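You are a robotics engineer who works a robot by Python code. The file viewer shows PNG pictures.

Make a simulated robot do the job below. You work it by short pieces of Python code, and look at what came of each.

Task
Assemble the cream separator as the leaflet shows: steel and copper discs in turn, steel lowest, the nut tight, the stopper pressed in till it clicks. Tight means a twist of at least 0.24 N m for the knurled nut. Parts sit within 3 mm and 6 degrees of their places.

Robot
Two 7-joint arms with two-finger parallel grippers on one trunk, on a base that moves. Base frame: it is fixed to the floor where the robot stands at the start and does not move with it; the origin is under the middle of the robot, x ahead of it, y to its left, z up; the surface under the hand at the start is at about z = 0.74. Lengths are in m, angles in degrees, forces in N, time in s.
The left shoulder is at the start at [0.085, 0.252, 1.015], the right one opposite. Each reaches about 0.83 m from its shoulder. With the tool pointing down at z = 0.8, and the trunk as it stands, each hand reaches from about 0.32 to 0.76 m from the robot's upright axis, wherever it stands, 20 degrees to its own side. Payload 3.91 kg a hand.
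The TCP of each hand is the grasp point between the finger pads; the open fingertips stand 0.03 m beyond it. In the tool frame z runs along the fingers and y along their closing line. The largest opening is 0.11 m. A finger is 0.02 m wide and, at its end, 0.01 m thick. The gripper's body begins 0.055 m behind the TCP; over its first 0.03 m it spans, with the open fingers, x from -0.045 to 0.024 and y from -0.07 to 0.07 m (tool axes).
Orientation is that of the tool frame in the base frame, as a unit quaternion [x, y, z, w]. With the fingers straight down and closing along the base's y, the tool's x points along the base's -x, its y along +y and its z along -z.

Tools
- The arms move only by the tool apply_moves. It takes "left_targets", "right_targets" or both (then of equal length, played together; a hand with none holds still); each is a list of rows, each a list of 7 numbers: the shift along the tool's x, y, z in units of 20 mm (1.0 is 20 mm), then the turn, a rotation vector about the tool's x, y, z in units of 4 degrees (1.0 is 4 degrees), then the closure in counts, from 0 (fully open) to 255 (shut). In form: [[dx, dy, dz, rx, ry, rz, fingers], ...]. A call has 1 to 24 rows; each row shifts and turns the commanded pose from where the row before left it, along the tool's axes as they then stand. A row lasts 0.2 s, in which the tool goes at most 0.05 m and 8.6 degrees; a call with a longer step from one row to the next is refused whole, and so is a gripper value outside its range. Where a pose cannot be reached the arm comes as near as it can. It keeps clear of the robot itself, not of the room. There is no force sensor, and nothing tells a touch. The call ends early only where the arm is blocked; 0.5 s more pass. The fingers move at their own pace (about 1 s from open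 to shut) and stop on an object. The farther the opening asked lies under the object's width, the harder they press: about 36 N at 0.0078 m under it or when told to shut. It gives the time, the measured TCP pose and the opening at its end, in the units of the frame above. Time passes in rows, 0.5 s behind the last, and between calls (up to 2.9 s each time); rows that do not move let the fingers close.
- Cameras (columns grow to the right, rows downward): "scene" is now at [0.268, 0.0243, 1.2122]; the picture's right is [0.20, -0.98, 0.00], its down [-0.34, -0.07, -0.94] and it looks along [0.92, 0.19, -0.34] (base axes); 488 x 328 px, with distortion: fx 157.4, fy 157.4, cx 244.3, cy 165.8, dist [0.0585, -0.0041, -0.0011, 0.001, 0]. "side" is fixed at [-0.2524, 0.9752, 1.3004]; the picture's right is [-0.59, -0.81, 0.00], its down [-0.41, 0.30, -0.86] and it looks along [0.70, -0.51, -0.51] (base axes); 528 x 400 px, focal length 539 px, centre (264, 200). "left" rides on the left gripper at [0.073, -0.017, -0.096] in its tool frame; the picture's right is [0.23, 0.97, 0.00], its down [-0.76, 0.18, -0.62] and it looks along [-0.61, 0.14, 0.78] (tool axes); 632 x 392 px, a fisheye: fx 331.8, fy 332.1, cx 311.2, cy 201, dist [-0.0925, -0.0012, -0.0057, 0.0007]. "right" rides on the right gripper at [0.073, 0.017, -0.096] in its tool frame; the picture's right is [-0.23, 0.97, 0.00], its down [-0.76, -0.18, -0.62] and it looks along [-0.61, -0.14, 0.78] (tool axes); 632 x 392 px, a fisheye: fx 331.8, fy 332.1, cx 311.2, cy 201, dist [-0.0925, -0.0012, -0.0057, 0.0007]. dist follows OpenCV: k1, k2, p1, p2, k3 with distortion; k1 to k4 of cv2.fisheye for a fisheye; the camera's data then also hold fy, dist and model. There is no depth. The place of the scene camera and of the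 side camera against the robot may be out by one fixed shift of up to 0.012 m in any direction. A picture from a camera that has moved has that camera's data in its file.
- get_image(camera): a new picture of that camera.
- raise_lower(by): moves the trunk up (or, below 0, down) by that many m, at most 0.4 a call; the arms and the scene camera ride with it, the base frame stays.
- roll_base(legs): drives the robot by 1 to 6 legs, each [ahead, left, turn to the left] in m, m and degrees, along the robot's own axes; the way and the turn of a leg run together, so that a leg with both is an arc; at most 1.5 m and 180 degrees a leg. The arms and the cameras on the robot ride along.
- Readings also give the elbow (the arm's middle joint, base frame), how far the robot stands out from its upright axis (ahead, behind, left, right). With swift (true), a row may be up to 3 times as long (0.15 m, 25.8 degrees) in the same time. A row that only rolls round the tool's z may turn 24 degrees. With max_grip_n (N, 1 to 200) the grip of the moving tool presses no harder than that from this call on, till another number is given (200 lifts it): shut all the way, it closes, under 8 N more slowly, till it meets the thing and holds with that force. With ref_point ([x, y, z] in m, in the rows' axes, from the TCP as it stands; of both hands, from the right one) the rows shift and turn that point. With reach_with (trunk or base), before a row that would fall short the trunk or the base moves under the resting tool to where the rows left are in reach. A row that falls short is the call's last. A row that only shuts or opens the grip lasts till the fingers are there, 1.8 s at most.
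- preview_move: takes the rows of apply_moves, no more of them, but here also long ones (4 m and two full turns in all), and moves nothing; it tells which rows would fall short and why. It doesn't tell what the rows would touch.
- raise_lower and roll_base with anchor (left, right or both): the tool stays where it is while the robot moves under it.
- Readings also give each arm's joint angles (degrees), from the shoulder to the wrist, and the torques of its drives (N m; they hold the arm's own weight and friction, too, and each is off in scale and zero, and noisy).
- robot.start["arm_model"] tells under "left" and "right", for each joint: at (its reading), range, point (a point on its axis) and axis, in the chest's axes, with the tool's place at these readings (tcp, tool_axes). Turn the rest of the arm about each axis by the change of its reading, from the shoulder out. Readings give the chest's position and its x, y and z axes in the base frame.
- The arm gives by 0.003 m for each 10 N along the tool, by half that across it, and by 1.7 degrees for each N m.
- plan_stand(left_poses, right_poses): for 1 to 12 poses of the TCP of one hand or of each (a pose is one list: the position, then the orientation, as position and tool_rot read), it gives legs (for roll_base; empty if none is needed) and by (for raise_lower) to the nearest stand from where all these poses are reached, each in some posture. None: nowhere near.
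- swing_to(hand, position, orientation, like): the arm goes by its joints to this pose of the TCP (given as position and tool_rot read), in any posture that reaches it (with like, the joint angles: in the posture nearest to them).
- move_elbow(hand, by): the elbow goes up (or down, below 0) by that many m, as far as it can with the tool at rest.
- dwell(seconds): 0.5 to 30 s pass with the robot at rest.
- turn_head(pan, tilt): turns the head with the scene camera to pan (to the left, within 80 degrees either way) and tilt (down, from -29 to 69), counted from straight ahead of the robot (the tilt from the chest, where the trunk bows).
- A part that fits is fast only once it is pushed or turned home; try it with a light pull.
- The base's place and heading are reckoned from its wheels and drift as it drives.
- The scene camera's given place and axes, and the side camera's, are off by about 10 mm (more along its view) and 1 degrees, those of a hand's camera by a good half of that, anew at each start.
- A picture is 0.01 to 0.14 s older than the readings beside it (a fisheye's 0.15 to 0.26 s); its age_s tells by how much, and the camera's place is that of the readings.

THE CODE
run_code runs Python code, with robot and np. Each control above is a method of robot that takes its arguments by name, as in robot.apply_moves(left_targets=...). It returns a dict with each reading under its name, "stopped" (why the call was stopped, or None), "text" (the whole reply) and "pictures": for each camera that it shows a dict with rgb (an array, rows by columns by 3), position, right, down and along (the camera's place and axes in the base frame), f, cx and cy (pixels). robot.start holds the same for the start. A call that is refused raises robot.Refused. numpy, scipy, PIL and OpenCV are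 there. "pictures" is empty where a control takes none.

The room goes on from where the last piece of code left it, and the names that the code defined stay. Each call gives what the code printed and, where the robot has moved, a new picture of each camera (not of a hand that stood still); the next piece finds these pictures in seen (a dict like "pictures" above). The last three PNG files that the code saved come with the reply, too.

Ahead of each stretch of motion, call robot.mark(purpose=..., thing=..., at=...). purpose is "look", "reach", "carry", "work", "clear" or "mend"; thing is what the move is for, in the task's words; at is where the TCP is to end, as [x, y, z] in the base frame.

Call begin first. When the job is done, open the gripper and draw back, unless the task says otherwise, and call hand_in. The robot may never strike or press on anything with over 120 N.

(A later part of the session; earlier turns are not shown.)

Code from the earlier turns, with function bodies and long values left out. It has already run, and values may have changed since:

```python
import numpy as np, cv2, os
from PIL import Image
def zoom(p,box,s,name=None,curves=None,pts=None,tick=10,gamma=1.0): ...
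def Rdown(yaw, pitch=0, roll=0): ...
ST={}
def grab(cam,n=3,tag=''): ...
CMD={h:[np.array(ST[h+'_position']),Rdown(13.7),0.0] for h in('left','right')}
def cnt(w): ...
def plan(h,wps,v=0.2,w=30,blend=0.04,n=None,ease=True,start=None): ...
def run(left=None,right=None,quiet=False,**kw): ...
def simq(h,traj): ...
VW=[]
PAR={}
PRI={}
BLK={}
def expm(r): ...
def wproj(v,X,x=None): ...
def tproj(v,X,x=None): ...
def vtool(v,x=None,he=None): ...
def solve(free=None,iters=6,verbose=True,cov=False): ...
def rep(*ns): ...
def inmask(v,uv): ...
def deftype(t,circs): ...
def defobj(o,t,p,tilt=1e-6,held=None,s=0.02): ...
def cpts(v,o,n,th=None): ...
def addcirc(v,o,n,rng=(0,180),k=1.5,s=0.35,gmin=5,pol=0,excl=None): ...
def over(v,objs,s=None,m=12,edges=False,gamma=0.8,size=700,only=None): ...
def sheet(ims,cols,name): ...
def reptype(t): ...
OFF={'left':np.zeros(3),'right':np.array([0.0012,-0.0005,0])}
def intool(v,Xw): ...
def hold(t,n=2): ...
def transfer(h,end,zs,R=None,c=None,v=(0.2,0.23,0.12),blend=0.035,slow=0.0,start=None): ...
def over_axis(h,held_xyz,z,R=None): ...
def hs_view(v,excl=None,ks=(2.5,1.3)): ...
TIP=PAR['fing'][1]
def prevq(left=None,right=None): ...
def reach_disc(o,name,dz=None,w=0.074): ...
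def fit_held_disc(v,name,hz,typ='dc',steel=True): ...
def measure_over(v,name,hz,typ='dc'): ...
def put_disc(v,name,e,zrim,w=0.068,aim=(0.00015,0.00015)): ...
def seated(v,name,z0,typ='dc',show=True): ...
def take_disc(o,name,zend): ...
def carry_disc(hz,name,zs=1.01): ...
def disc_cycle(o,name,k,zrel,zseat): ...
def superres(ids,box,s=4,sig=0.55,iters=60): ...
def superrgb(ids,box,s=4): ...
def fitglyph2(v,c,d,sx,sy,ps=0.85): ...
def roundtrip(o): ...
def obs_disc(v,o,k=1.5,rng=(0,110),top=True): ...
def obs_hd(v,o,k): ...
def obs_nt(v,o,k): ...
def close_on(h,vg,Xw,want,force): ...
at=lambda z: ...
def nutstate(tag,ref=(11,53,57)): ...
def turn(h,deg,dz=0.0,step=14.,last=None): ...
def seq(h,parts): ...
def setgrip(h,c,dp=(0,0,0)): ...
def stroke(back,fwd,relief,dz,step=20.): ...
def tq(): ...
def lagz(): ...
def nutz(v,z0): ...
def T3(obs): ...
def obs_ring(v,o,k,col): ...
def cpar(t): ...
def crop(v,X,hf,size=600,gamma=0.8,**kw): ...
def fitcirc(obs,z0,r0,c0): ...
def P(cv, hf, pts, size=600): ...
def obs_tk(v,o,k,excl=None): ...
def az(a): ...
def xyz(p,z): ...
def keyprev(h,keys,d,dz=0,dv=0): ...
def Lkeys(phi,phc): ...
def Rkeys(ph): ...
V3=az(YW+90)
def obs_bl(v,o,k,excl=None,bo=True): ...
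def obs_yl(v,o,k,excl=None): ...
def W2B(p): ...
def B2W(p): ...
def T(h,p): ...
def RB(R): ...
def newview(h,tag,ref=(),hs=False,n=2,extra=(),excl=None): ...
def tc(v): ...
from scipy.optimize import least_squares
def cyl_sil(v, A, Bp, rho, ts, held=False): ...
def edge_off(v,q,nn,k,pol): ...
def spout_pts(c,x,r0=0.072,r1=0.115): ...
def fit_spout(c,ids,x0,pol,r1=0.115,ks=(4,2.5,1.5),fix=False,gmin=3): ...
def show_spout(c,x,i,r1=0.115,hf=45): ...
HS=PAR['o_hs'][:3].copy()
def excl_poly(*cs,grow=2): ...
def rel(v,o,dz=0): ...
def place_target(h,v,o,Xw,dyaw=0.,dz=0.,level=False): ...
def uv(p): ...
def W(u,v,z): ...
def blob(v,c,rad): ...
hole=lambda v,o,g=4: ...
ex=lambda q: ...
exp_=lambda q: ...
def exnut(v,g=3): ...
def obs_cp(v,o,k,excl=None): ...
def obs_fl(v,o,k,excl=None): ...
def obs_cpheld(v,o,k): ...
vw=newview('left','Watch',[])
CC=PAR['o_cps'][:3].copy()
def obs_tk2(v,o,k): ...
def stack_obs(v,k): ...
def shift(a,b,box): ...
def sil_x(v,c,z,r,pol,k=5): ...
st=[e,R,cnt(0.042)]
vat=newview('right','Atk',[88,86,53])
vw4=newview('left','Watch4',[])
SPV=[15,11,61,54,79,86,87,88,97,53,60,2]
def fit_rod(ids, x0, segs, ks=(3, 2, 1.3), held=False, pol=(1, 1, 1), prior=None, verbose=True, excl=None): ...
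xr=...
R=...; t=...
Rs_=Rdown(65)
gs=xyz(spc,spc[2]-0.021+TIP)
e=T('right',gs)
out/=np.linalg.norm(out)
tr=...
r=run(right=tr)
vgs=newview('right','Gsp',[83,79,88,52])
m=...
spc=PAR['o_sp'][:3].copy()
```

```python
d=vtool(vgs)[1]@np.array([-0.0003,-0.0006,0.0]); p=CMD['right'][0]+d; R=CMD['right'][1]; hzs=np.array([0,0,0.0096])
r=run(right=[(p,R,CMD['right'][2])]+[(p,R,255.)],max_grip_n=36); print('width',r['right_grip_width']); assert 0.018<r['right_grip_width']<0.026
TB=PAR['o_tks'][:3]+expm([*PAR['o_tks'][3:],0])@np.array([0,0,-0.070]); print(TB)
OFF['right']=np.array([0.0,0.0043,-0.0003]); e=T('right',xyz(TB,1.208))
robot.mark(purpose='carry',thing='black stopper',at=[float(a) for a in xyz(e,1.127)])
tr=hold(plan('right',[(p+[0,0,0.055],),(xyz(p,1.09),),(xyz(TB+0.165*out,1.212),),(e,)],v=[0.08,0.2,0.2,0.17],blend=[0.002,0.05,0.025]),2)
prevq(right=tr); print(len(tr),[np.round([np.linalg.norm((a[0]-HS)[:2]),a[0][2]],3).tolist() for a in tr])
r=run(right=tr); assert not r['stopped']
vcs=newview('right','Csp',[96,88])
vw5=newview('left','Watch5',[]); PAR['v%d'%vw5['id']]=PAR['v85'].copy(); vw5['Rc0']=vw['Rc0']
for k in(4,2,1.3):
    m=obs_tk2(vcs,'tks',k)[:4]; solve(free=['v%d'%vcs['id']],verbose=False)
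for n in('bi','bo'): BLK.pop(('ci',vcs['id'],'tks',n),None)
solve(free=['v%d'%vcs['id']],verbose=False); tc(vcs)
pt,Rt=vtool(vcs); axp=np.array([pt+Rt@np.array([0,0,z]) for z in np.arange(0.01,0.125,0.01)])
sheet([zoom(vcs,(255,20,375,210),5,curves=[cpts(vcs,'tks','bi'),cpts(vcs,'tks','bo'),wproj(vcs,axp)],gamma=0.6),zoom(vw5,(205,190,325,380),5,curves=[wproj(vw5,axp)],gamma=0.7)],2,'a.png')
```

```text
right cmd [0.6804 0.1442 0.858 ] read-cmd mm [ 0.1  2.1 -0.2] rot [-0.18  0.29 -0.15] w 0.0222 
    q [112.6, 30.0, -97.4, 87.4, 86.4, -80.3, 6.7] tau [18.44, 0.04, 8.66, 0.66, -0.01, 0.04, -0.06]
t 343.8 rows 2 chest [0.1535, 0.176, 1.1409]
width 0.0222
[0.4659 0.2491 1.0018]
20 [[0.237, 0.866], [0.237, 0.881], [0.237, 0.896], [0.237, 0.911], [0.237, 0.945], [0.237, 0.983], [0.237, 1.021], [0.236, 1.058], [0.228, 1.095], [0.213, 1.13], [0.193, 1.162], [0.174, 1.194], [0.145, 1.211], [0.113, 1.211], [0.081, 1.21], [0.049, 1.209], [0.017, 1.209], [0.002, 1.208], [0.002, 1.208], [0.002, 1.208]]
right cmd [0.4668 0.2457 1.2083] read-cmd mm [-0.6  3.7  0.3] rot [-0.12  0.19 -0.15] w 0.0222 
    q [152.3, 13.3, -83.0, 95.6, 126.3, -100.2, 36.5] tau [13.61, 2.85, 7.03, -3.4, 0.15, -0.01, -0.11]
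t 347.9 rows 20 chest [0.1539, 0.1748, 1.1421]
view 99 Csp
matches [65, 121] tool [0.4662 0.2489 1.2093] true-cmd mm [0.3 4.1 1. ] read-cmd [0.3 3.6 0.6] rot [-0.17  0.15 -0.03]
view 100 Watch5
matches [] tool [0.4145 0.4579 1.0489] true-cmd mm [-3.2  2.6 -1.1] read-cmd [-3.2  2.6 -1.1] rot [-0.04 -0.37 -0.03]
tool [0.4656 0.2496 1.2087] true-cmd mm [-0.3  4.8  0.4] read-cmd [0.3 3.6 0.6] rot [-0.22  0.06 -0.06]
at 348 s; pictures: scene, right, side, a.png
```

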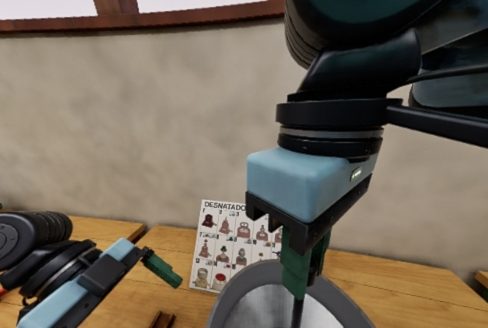

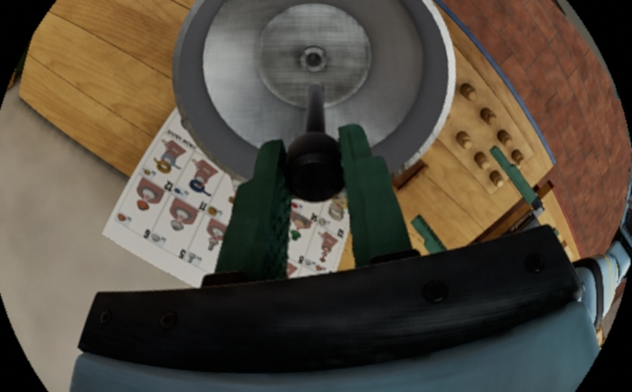

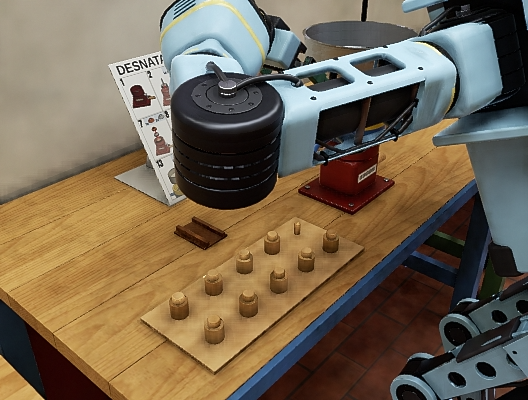

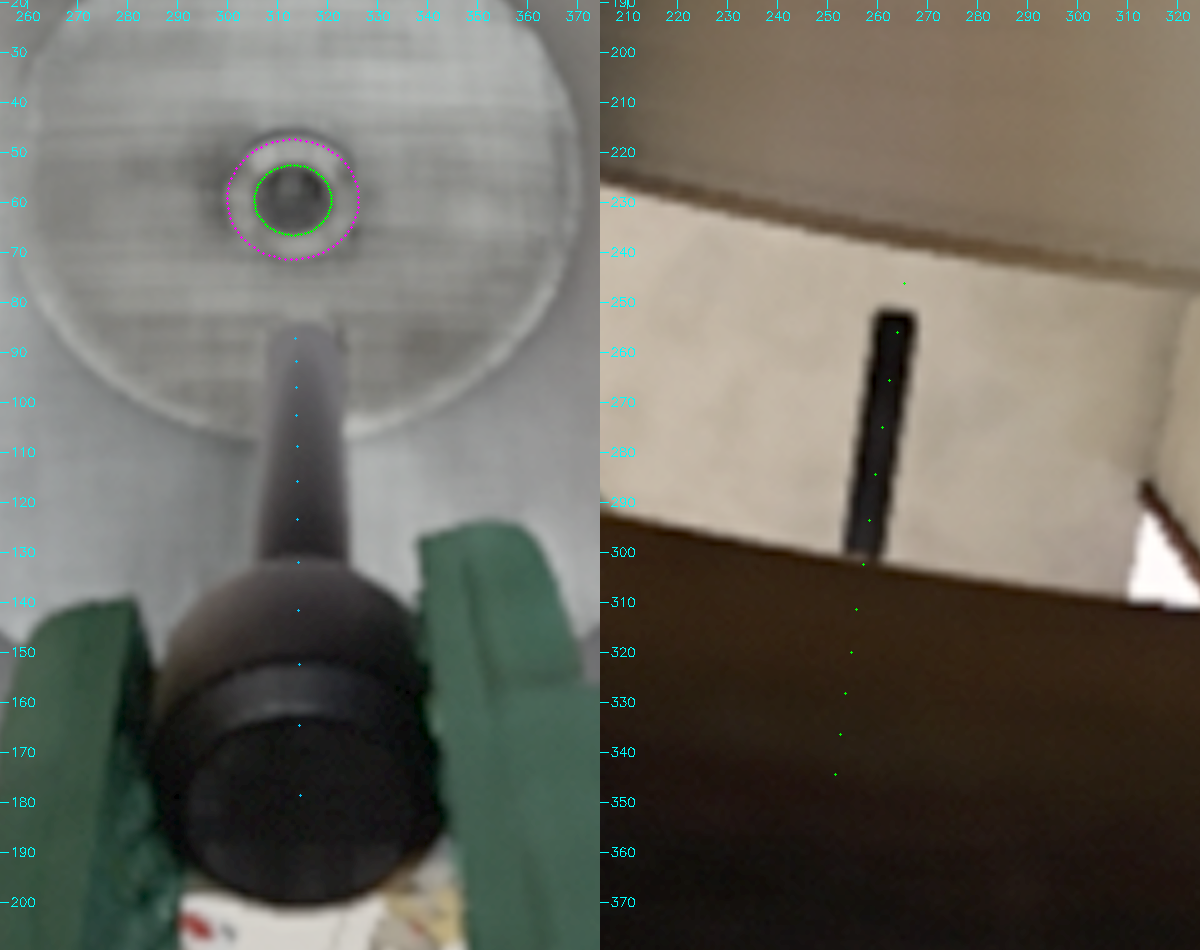

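```python
xh=fit_rod([vcs['id']],[0,0,0.0096,0,0,0.004,0.012],[(-0.045,-0.09),(-0.006,-0.016)],held=True,prior=np.array([0.0005,0.001,0.0001,0.01,0.002,0.0005,0.001]),ks=(2,1.3),excl=lambda q:q[:,1]>140)
TIPS=xh[:3]+expm([xh[3],xh[4],0])@np.array([0,0,0.1047]); print('tip in tool',TIPS*1000)
def tipw(v): p,R=vtool(v); return p+R@TIPS
print('tip-boss',np.round((tipw(vcs)-TB)*1000,1))
e=CMD['right'][0]+(TB+[0,0,0.0045]-tipw(vcs))
robot.mark(purpose='carry',thing='black stopper',at=[float(a) for a in e])
r=run(right=hold(plan('right',[(e+[0,0,0.02],),(e,)],v=[0.10,0.045],blend=0.002),2)); assert not r['stopped']
vps=newview('right','Psp',[96,88])
for k in(4,2,1.3):
    m=[addcirc(vps,'tks','to',(0,180),k,pol=(0.2,-0.3,-1),gmin=6),addcirc(vps,'tks','ti',(0,180),k,pol=1,gmin=5),addcirc(vps,'tks','kn',(0,140),k,pol=-1,gmin=4),addcirc(vps,'tks','fl',(0,130),k,gmin=4)]; solve(free=['v%d'%vps['id']],verbose=False)
print(m); tc(vps); print('tip-boss',np.round((tipw(vps)-TB)*1000,1))
pt,Rt=vtool(vps); tipc=wproj(vps,tipw(vps)+0.004*np.array([az(a) for a in range(0,360,10)]))
sheet([zoom(vps,(275,50,355,130),11,curves=[cpts(vps,'tks','bi'),cpts(vps,'tks','bo'),tipc],gamma=0.6),zoom(vps,(275,50,355,130),11,gamma=0.7)],2,'a.png')
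```

```text
rod [-0.   0.5  9.6 -7.2 -0.1  4.4 12. ] rms 0.6 n 19
tip in tool [ -0.0127   1.2173 114.2973]
tip-boss [-1.6  0.6 92.6]
right cmd [0.4683 0.2451 1.1202] read-cmd mm [-0.8  3.3  0.7] rot [-0.12  0.19 -0.15] w 0.0222 
    q [145.8, 15.2, -88.2, 106.2, 119.2, -91.2, 40.4] tau [14.68, 1.83, 7.63, -3.2, 0.19, -0.1, -0.06]
t 349.8 rows 9 chest [0.1538, 0.1748, 1.141]
view 101 Psp
matches [66, 91] tool [0.4671 0.2477 1.1208] true-cmd mm [-0.3  3.5  0.6] read-cmd [-0.1  3.1  0.4] rot [-0.1   0.15  0.02]
[43, 60, 57, 75]
tool [0.4666 0.2488 1.121 ] true-cmd mm [-0.8  4.5  0.8] read-cmd [-0.1  3.1  0.4] rot [-0.18  0.14 -0.01]
tip-boss [-0.7 -0.2  4.9]
at 350 s; pictures: scene, right, side, a.png
```

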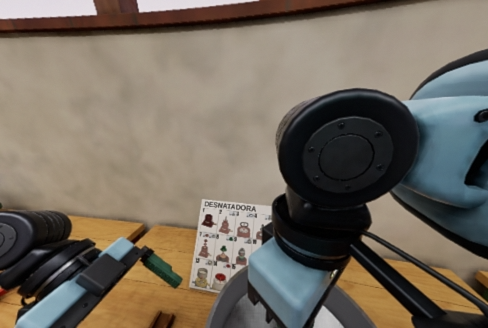

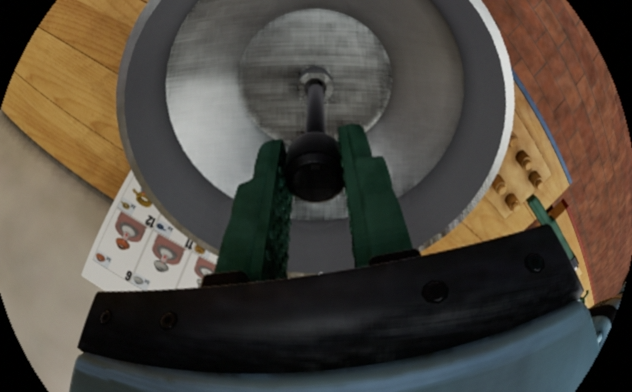

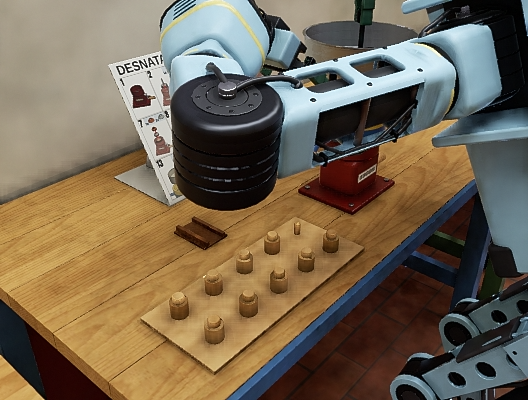

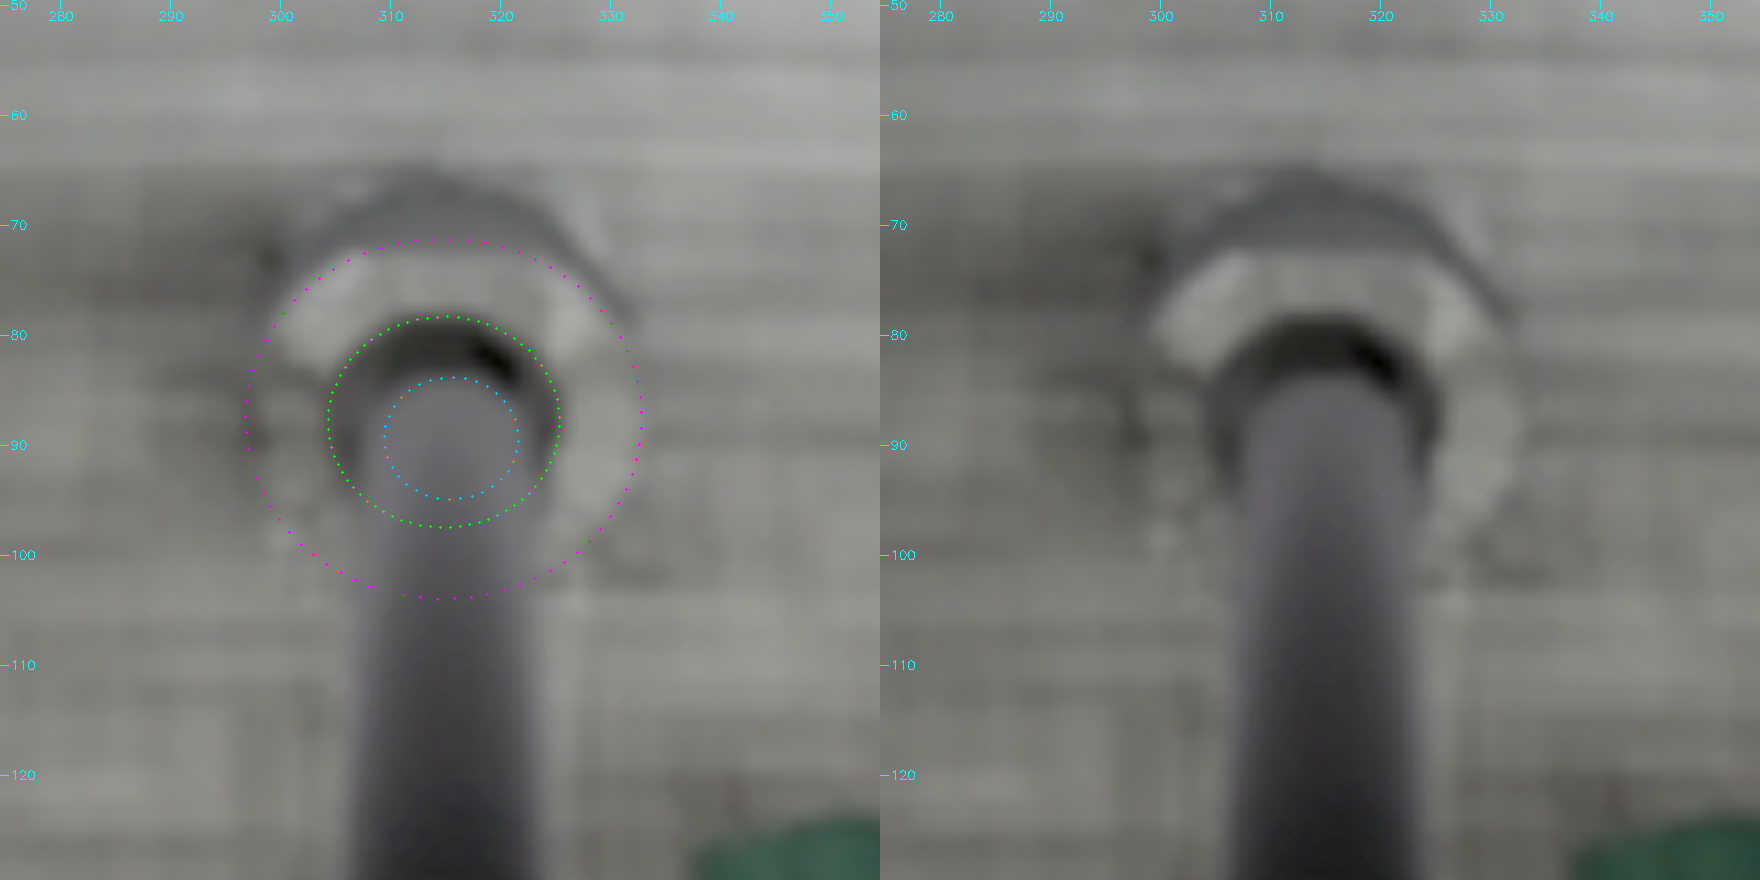

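```python
Z0=CMD['right'][0][2]; p=CMD['right'][0]+np.array([0.0002,0.0004,0])
g0=vps['rgb'].astype(np.float32).mean(-1)
def knob_slip(v):
    # shift of the knob's top against the picture taken before the press, in mm along the tool (+ = slid up in the fingers)
    a=g0[140:205,292:338]; b_=v['rgb'].astype(np.float32).mean(-1)[140:205,292:338]; M=np.eye(2,3,dtype=np.float32)
    try: _,M=cv2.findTransformECC(a,b_,M,cv2.MOTION_TRANSLATION,(3,80,1e-5),None,3)
    except Exception as ex_: return np.array([np.nan,np.nan])
    k=(tproj(v,np.array([0,0,0.009]))-tproj(v,np.array([0,0,0.010])))[1]; return np.round([M[0,2],M[1,2]/k],2)
def press_view(tag):
    v=newview('right',tag,[101,96])
    for key in [q for q in BLK if q[0]=='tex' and q[2]==v['id']]: pass
    o='tk_%d'%v['id']; defobj(o,'tk',PAR['o_tks'][:3],tilt=0.02,s=0.004); PAR['o_'+o][3:]=PAR['o_tks'][3:]
    for k in(4,2,1.3):
        m=[addcirc(v,o,'to',(0,180),k,pol=(0.2,-0.3,-1),gmin=6),addcirc(v,o,'ti',(0,180),k,pol=1,gmin=5),addcirc(v,o,'kn',(0,140),k,pol=-1,gmin=4),addcirc(v,o,'fl',(0,130),k,gmin=4)]; solve(free=['o_'+o],verbose=False)
    ob=PAR['o_'+o]; tb=ob[:3]+expm([ob[3],ob[4],0])@np.array([0,0,-0.070]); s=knob_slip(v)
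    print('cmd down',round((Z0-CMD['right'][0][2])*1000,1),'tank',np.round(ob*1000,1),'slip px/mm',s,'tip-boss',np.round((tipw(v)-tb)*1000+[0,0,s[1]],1),'tau',ST['right_joint torques'])
    return v
press_view('P0')
e=p+[0,0,-0.0225]
robot.mark(purpose='work',thing='black stopper',at=[float(a) for a in e])
r=run(right=hold(plan('right',[(p+[0,0,-0.002],),(p+[0,0,-0.014],),(e,)],v=[0.02,0.022,0.012],blend=0.001),2)); print(r['stopped'])
v1=press_view('P1')
sheet([zoom(vps,(255,40,375,215),5,gamma=0.6),zoom(v1,(255,40,375,215),5,gamma=0.6)],2,'a.png')
```

```text
view 102 P0
matches [98, 66] tool [0.4667 0.2483 1.1209] true-cmd mm [-0.7  4.   0.7] read-cmd [-0.1  3.1  0.4] rot [-0.14  0.14  0.  ]
cmd down 0.0 tank [ 465.8  248.8 1071.6   -2.2   -2.9] slip px/mm [0.02 0.  ] tip-boss [-0.6 -0.1  5. ] tau [14.68, 1.83, 7.63, -3.2, 0.19, -0.1, -0.06]
right cmd [0.4685 0.2455 1.0977] read-cmd mm [-0.   3.2  4.5] rot [-0.19 -0.12 -0.09] w 0.0222 
    q [144.1, 15.3, -89.3, 107.8, 117.1, -89.6, 41.3] tau [12.57, 1.12, 4.51, -1.62, -0.16, 0.25, -0.03]
t 351.9 rows 10 chest [0.1533, 0.1747, 1.141]
None
view 103 P1
matches [72, 63] tool [0.4667 0.2482 1.1019] true-cmd mm [-0.9  3.6  4.2] read-cmd [-0.   3.3  4.5] rot [-0.14  0.02 -0.05]
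cmd down 22.5 tank [ 466.   248.7 1071.6   -2.7   -3.1] slip px/mm [-0.24  0.1 ] tip-boss [ -0.6  -0.  -13.9] tau [12.57, 1.12, 4.51, -1.62, -0.16, 0.25, -0.03]
at 352 s; pictures: scene, right, side, a.png
```

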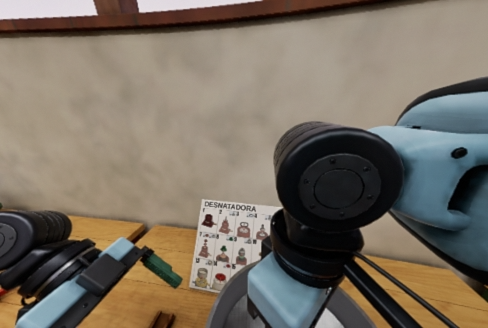

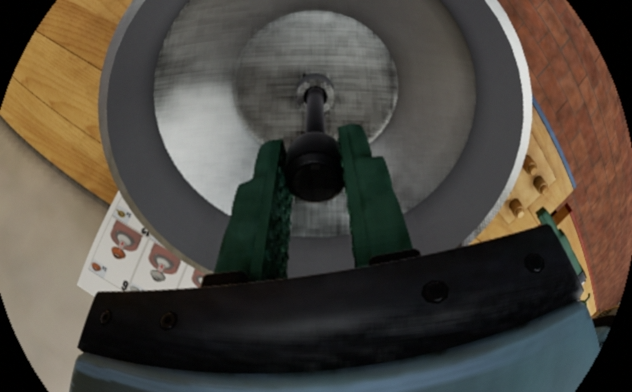

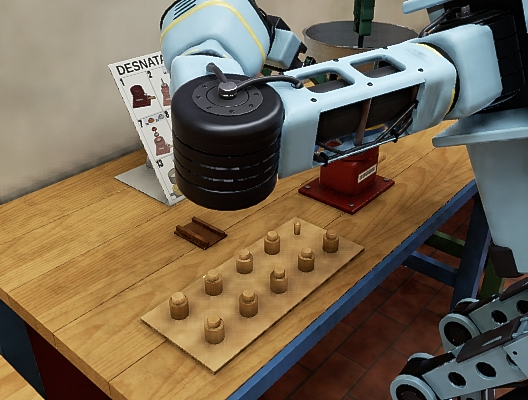

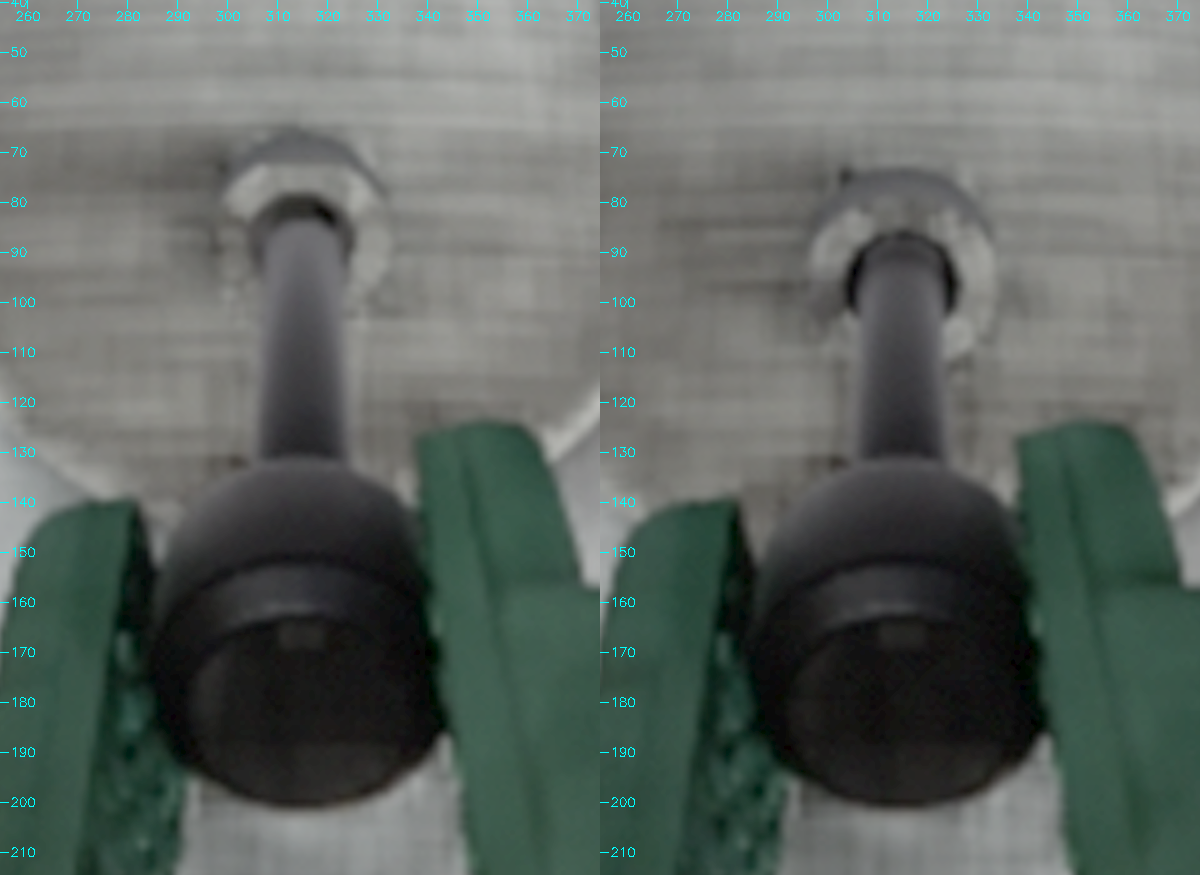

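```python
e=CMD['right'][0]+[0,0,-0.005]
robot.mark(purpose='work',thing='black stopper',at=[float(a) for a in e])
r=run(right=hold(plan('right',[(e,)],v=0.011),2)); print(r['stopped'])
v2=press_view('P2')
sheet([zoom(v1,(255,40,375,215),5,gamma=0.6),zoom(v2,(255,40,375,215),5,gamma=0.6)],2,'a.png')
```

```text
right cmd [0.4685 0.2455 1.0927] read-cmd mm [-0.4  3.4  9.4] rot [ 0.    0.   -0.15] w 0.0221 
    q [143.9, 15.3, -89.2, 107.8, 117.0, -89.6, 41.4] tau [9.3, 0.35, 0.13, -0.79, -0.66, 0.16, -0.14]
t 353.2 rows 6 chest [0.1528, 0.1743, 1.1425]
None
view 104 P2
matches [72, 62] tool [0.4665 0.2483 1.102 ] true-cmd mm [-1.2  3.7  9.3] read-cmd [-0.4  3.5  9.4] rot [-0.01  0.02 -0.12]
cmd down 27.5 tank [ 466.1  248.7 1071.8   -3.7   -1.9] slip px/mm [0.58 0.1 ] tip-boss [ -0.9   0.4 -14. ] tau [9.3, 0.35, 0.13, -0.79, -0.66, 0.16, -0.14]
at 353 s; pictures: scene, side, a.png
```

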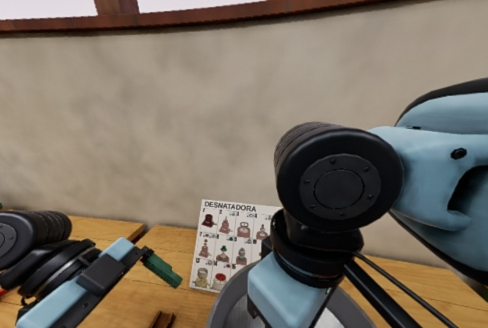

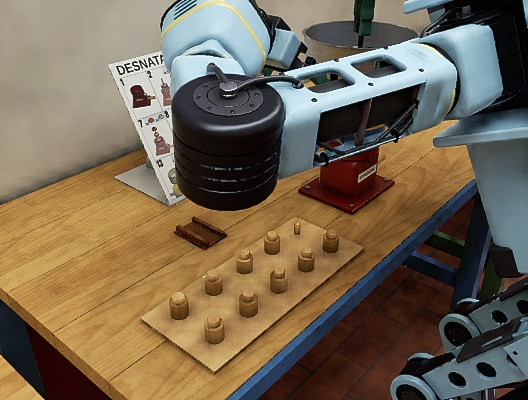

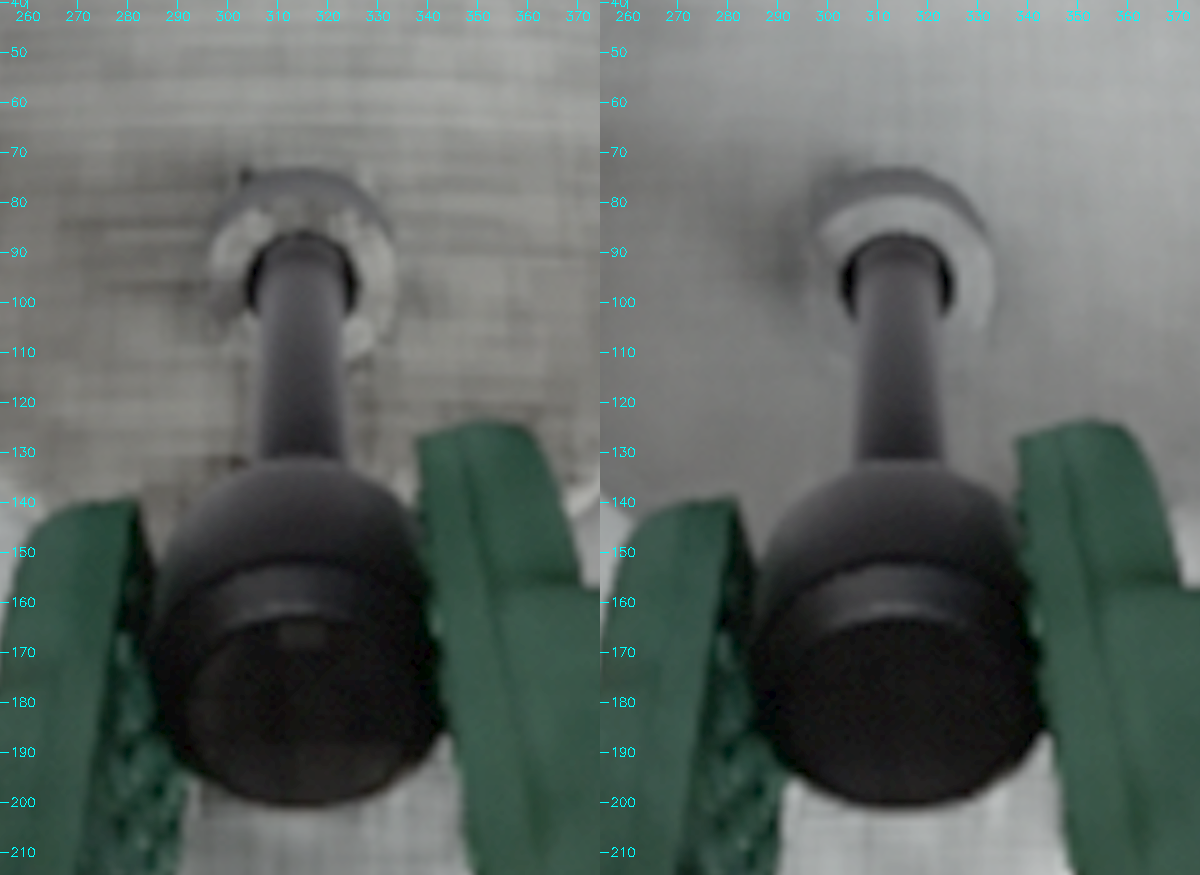

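```python
def watch(tag):
    v=newview('left',tag,[]); PAR['v%d'%v['id']]=PAR['v85'].copy(); v['Rc0']=vw['Rc0']
    o='tw_%d'%v['id']; defobj(o,'tk',PAR['o_tkw4'][:3],tilt=0.01,s=0.003)
    for k in(4,2.5,1.3):
        m=[addcirc(v,o,'to',(0,85),k,gmin=4),addcirc(v,o,'ko',(0,90),k,gmin=3)]; solve(free=['o_'+o],verbose=False)
    a=cv2.cvtColor(vw4['rgb'],cv2.COLOR_RGB2GRAY).astype(np.float32); b_=cv2.cvtColor(v['rgb'],cv2.COLOR_RGB2GRAY).astype(np.float32)
    print('left sees tank',np.round(PAR['o_'+o]*1000,1),'was',np.round(PAR['o_tkw4']*1000,1),'shift of rings px',shift(a,b_,(225,5,370,100)),'of leaflet',shift(a,b_,(460,30,600,160)))
    return v
e=CMD['right'][0]+[0,0,0.0087+0.0025]
robot.mark(purpose='work',thing='black stopper',at=[float(a) for a in e])
r=run(right=hold(plan('right',[(e-[0,0,0.0025],),(e,)],v=[0.018,0.007],blend=0.0005),2)); print(r['stopped'])
v3=press_view('Pull'); w3=watch('WatchPull')
sheet([zoom(v3,(255,40,375,215),5,gamma=0.6),zoom(w3,(150,60,400,306),3.56,gamma=0.7)[:875]],2,'a.png') if False else None
A=zoom(v3,(255,40,375,215),5,gamma=0.6); B=zoom(w3,(150,50,400,300),3.5,gamma=0.7); Image.fromarray(np.hstack([A,B])).save('a.png')
```

```text
right cmd [0.4685 0.2455 1.1039] read-cmd mm [-1.9  4.6 -0.6] rot [-0.18  0.29  0.01] w 0.0221 
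    q [144.0, 15.2, -88.9, 107.7, 117.2, -89.9, 41.4] tau [16.45, 1.51, 9.16, -2.93, 0.09, 0.02, -0.1]
t 354.9 rows 8 chest [0.1527, 0.1744, 1.1398]
None
view 105 Pull
matches [70, 62] tool [0.4667 0.2487 1.1035] true-cmd mm [-0.9  4.1 -0.5] read-cmd [-0.9  4.5 -0.7] rot [-0.18  0.19 -0.02]
cmd down 16.3 tank [ 466.5  249.  1073.2   -5.4    1.7] slip px/mm [-0.16  0.11] tip-boss [ -1.1   0.3 -13.9] tau [16.45, 1.51, 9.16, -2.93, 0.09, 0.02, -0.1]
view 106 WatchPull
matches [] tool [0.4152 0.4574 1.0498] true-cmd mm [-2.5  2.2 -0.2] read-cmd [-2.5  2.2 -0.2] rot [-0.03 -0.3  -0.05]
left sees tank [ 468.1  246.6 1071.7    3.5    4.2] was [ 467.3  246.5 1070.8    4.2   -0.7] shift of rings px [ 0.01 -0.05] of leaflet [-0.   -0.07]
at 355 s; pictures: scene, side, a.png
```

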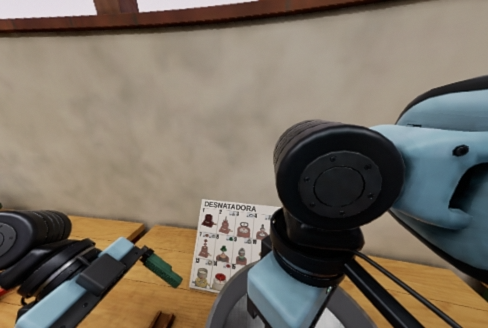

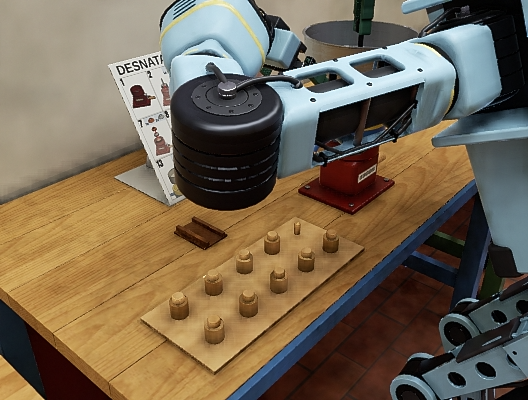

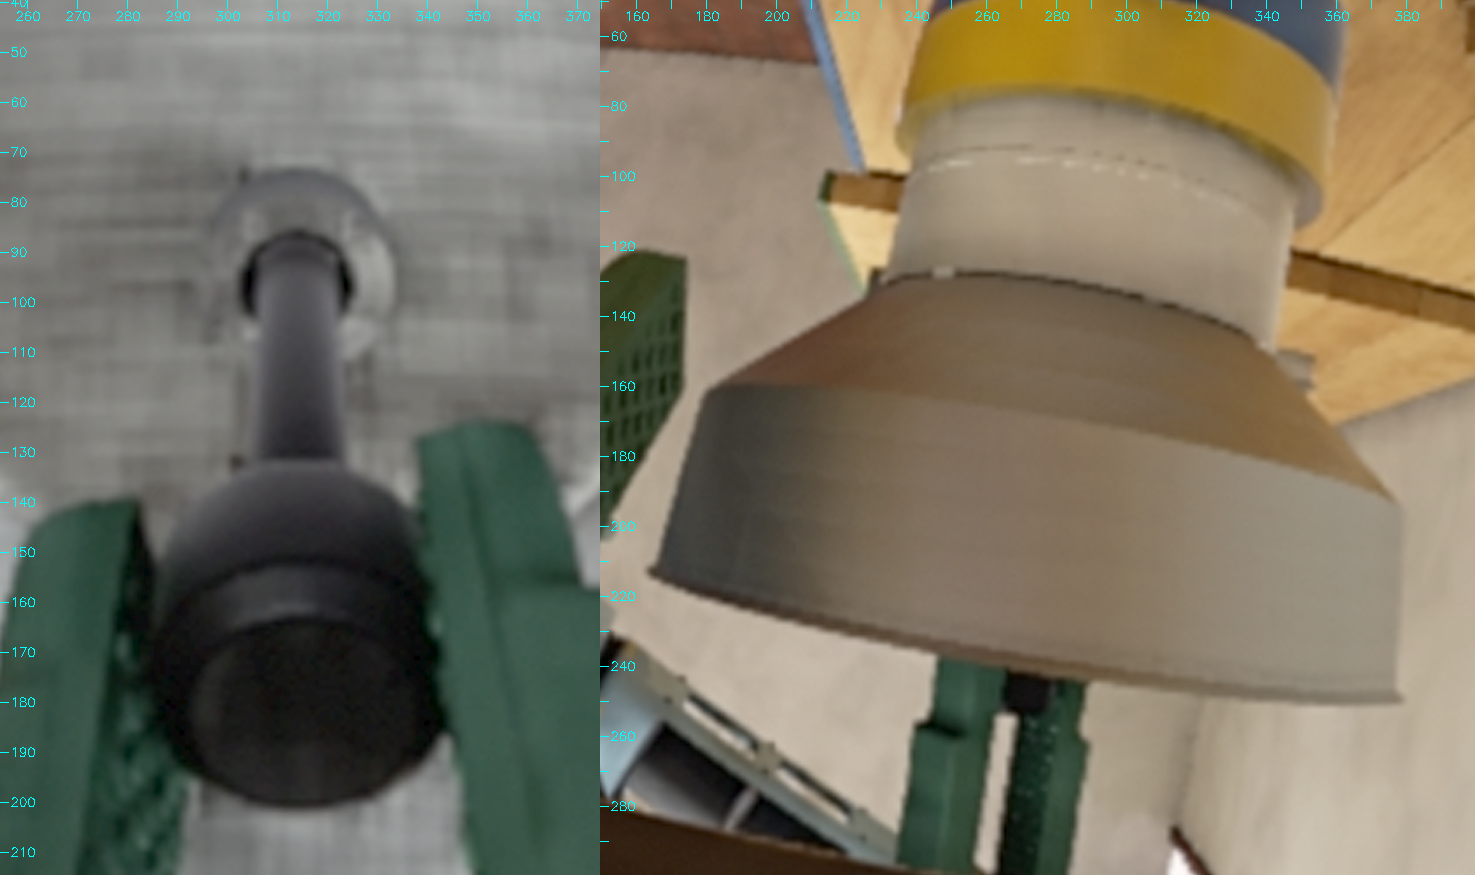

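```python
e=CMD['right'][0]+[0.0002,-0.0005,-0.0028]; R=CMD['right'][1]
robot.mark(purpose='work',thing='black stopper',at=[float(a) for a in e])
r=run(right=hold(plan('right',[(e,)],v=0.008),1),quiet=True); assert not r['stopped']
st=[e,R,cnt(0.046)]
robot.mark(purpose='clear',thing='black stopper',at=[float(a) for a in xyz(e,1.16)])
r=run(right=hold([tuple(st)]*3+plan('right',[(xyz(e,1.16),)],v=0.1,start=st),2)); assert not r['stopped']
vf=newview('right','Final',[101,96,99]); defobj('tkf','tk',PAR['o_tks'][:3],tilt=0.004,s=0.004)
for k in(4,2,1.3):
    m=[addcirc(vf,'tkf','to',(0,180),k,pol=(0.2,-0.3,-1),gmin=6),addcirc(vf,'tkf','ti',(0,180),k,pol=1,gmin=5),addcirc(vf,'tkf','kn',(0,140),k,pol=-1,gmin=4),addcirc(vf,'tkf','fl',(0,130),k,gmin=4)]; solve(free=['o_tkf'],verbose=False)
rep('o_tkf','o_tks','o_cps','o_hs')
wf=watch('WatchFinal')
deftype('sk',{'to':(0.009,0),'ks':(0.012,-0.003),'kb':(0.012,-0.018),'st':(0.0044,-0.0907)}); defobj('spf','sk',xyz(PAR['o_tkf'][:3],PAR['o_tkf'][2]-0.070-0.014+0.1047),s=0.003)
A=zoom(vf,(255,35,375,185),6,gamma=0.6,curves=[cpts(vf,'spf',n)[::3] for n in('to','ks','kb','st')]+[cpts(vf,'tkf','bi')[::3]]); B=zoom(wf,(140,0,440,300),3,gamma=0.7,curves=[cpts(wf,'spf','to')[::6]])[::-1,::-1]; Image.fromarray(np.hstack([A,B])).save('a.png')
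```

```text
right cmd [0.4687 0.245  1.16  ] read-cmd mm [0.8 1.8 1.3] rot [0.   0.   0.01] w 0.0462 
    q [148.1, 14.8, -85.2, 102.1, 122.1, -95.4, 38.8] tau [13.49, 1.24, 7.3, -2.86, 0.07, 0.16, -0.04]
t 358.0 rows 9 chest [0.1535, 0.1759, 1.1428]
view 107 Final
matches [89, 59, 112] tool [0.4667 0.2477 1.1608] true-cmd mm [-1.2  3.6  0.8] read-cmd [-0.   2.6  0.7] rot [ 0.02 -0.    0.04]
o_tkf [ 466.68  248.22 1071.77   -1.4    -3.12] +- [0.19 0.22 0.1  2.74 2.41]
o_tks [ 466.03  249.51 1071.79   -5.9     1.94] +- [0.33 0.48 0.23 2.46 2.66]
o_cps [466.56 249.15 983.86  -0.     0.  ] +- [0.08 0.11 0.11 0.   0.  ]
o_hs [467.44 248.   874.36  -0.     0.  ] +- [0.3  0.23 0.27 0.   0.  ]
view 108 WatchFinal
matches [] tool [0.4151 0.4574 1.0495] true-cmd mm [-2.6  2.1 -0.5] read-cmd [-2.6  2.1 -0.5] rot [-0.06 -0.27 -0.07]
left sees tank [ 468.4  246.4 1071.2    2.8   -1.2] was [ 467.3  246.5 1070.8    4.2   -0.7] shift of rings px [0.15 0.22] of leaflet [0.1  0.23]
at 358 s; pictures: scene, right, side, a.png
```

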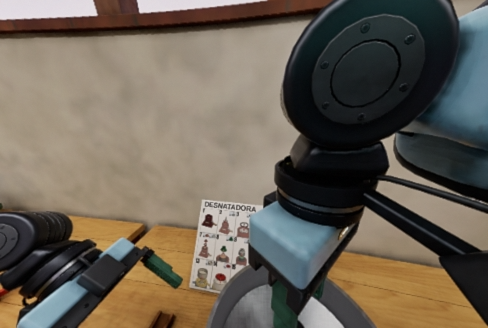

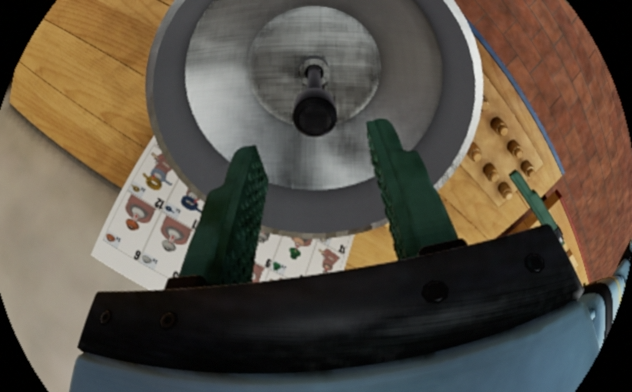

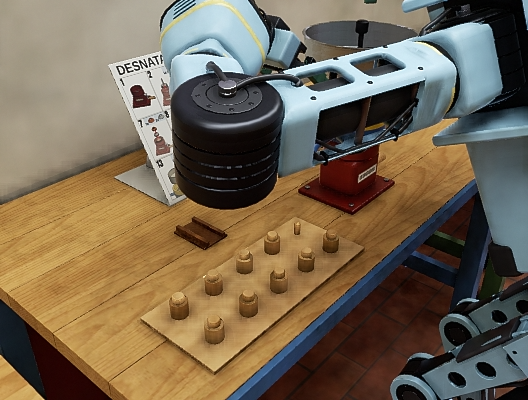

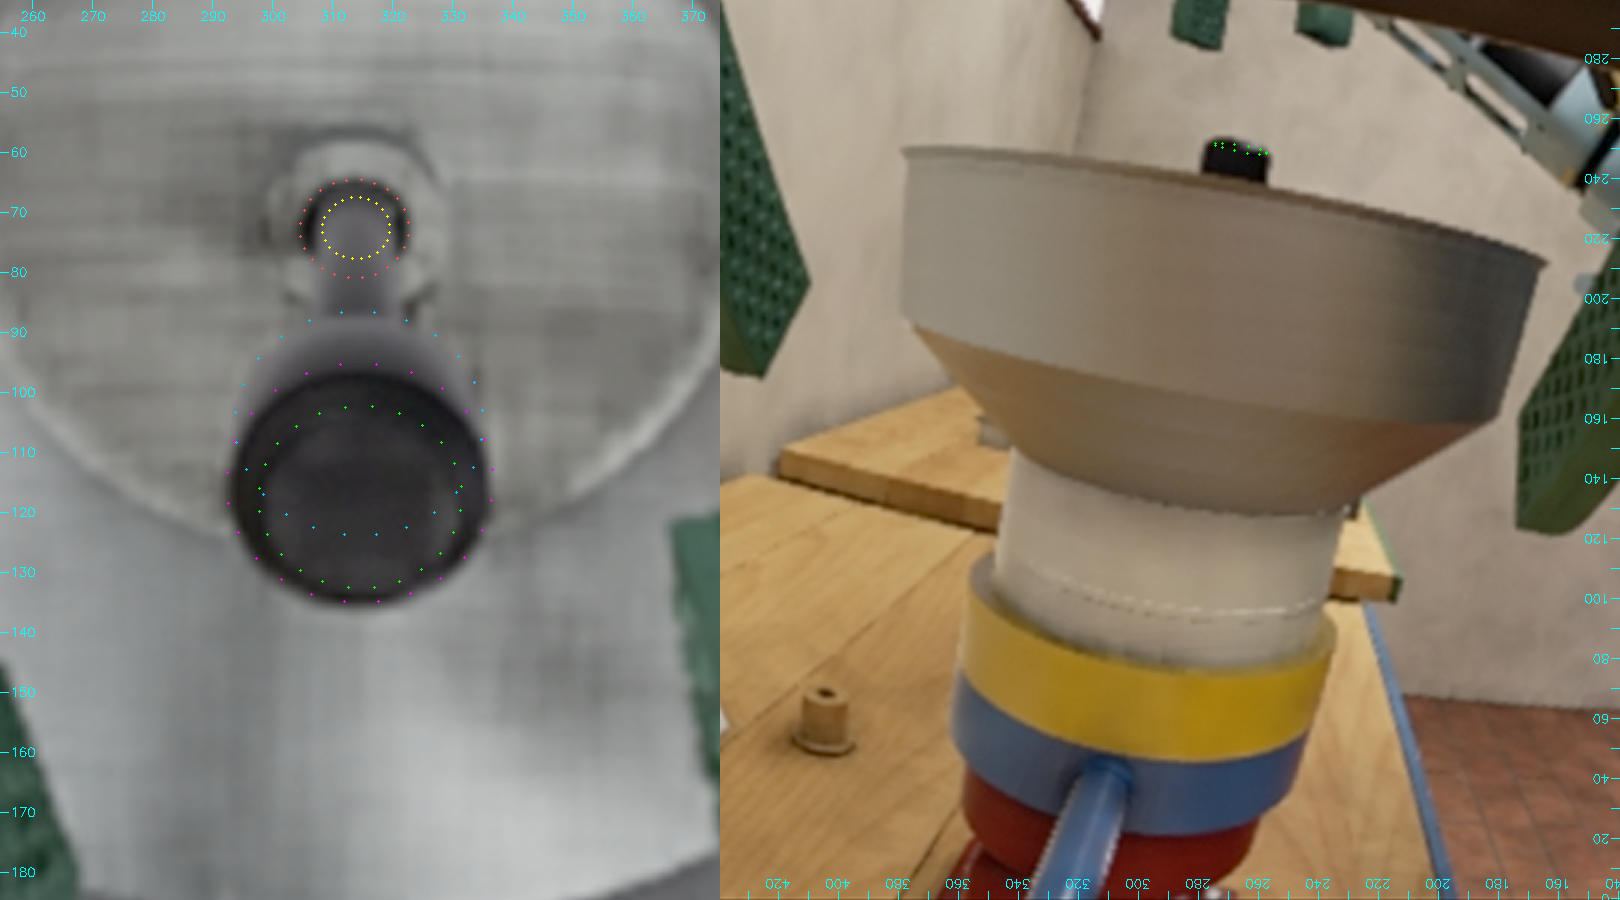

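```python
eR=T('right',W(0.05,-0.30,1.14)); eL=CMD['left'][0]+0.09*V3+np.array([0,0,0.02])
robot.mark(purpose='clear',thing='cream separator',at=[float(a) for a in eR])
tr=hold(plan('right',[(eR,None,0.)],v=0.2),2); tl=hold(plan('left',[(eL,)],v=0.07),2)
prevq(left=tl); prevq(right=tr)
r=run(left=tl,right=tr); print(r['stopped'])
a=grab('left',3); b=grab('right',3); sd=grab('side',3)
Image.fromarray(np.hstack([cv2.resize(a['rgb'][::-1,::-1],(948,588),interpolation=cv2.INTER_CUBIC),cv2.resize(b['rgb'],(948,588),interpolation=cv2.INTER_CUBIC)])).save('a.png')
```

```text
left cmd [0.3967 0.5434 1.07  ] read-cmd mm [-3.3  3.  -0.4] rot [-0.11 -0.25 -0.02] w 0.11 
    q [93.3, 89.8, -55.1, 121.5, 138.5, -72.4, -61.0] tau [7.65, 4.89, 7.75, -0.39, 0.69, 0.32, 0.01]
right cmd [ 0.5891 -0.0346  1.1403] read-cmd mm [-0.5  5.   0.2] rot [-0.16  0.03  0.01] w 0.1103 
    q [143.6, 59.8, -86.6, 111.5, 112.9, -109.1, 4.6] tau [12.33, -2.29, 7.36, -1.71, -0.05, -0.04, -0.12]
t 360.5 rows 11 chest [0.1531, 0.1739, 1.1413]
None
at 361 s; pictures: scene, right, left, side, a.png
```

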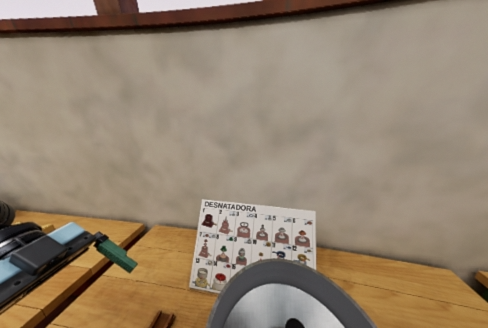

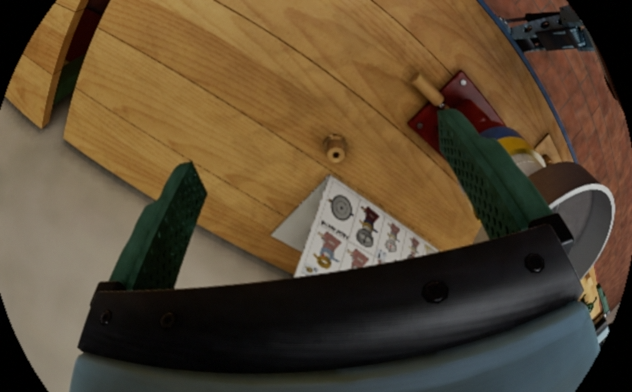

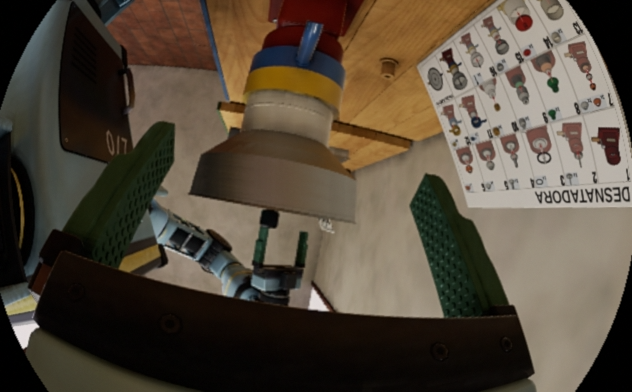

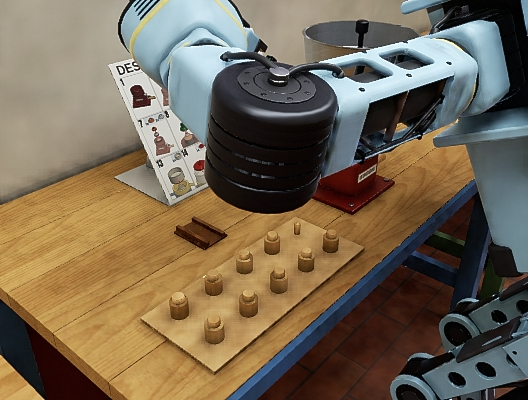

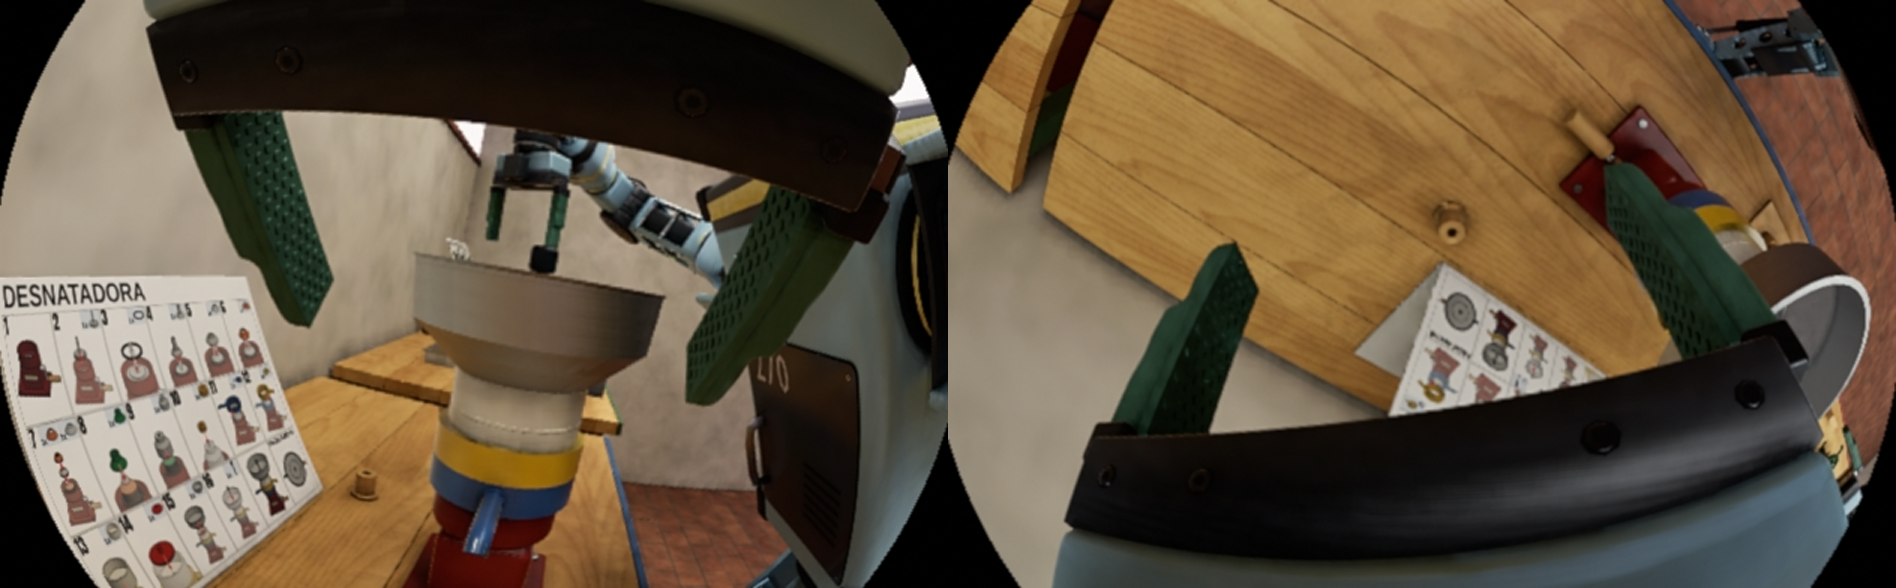

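Request:
hand_in()

```text
Handed in.
```

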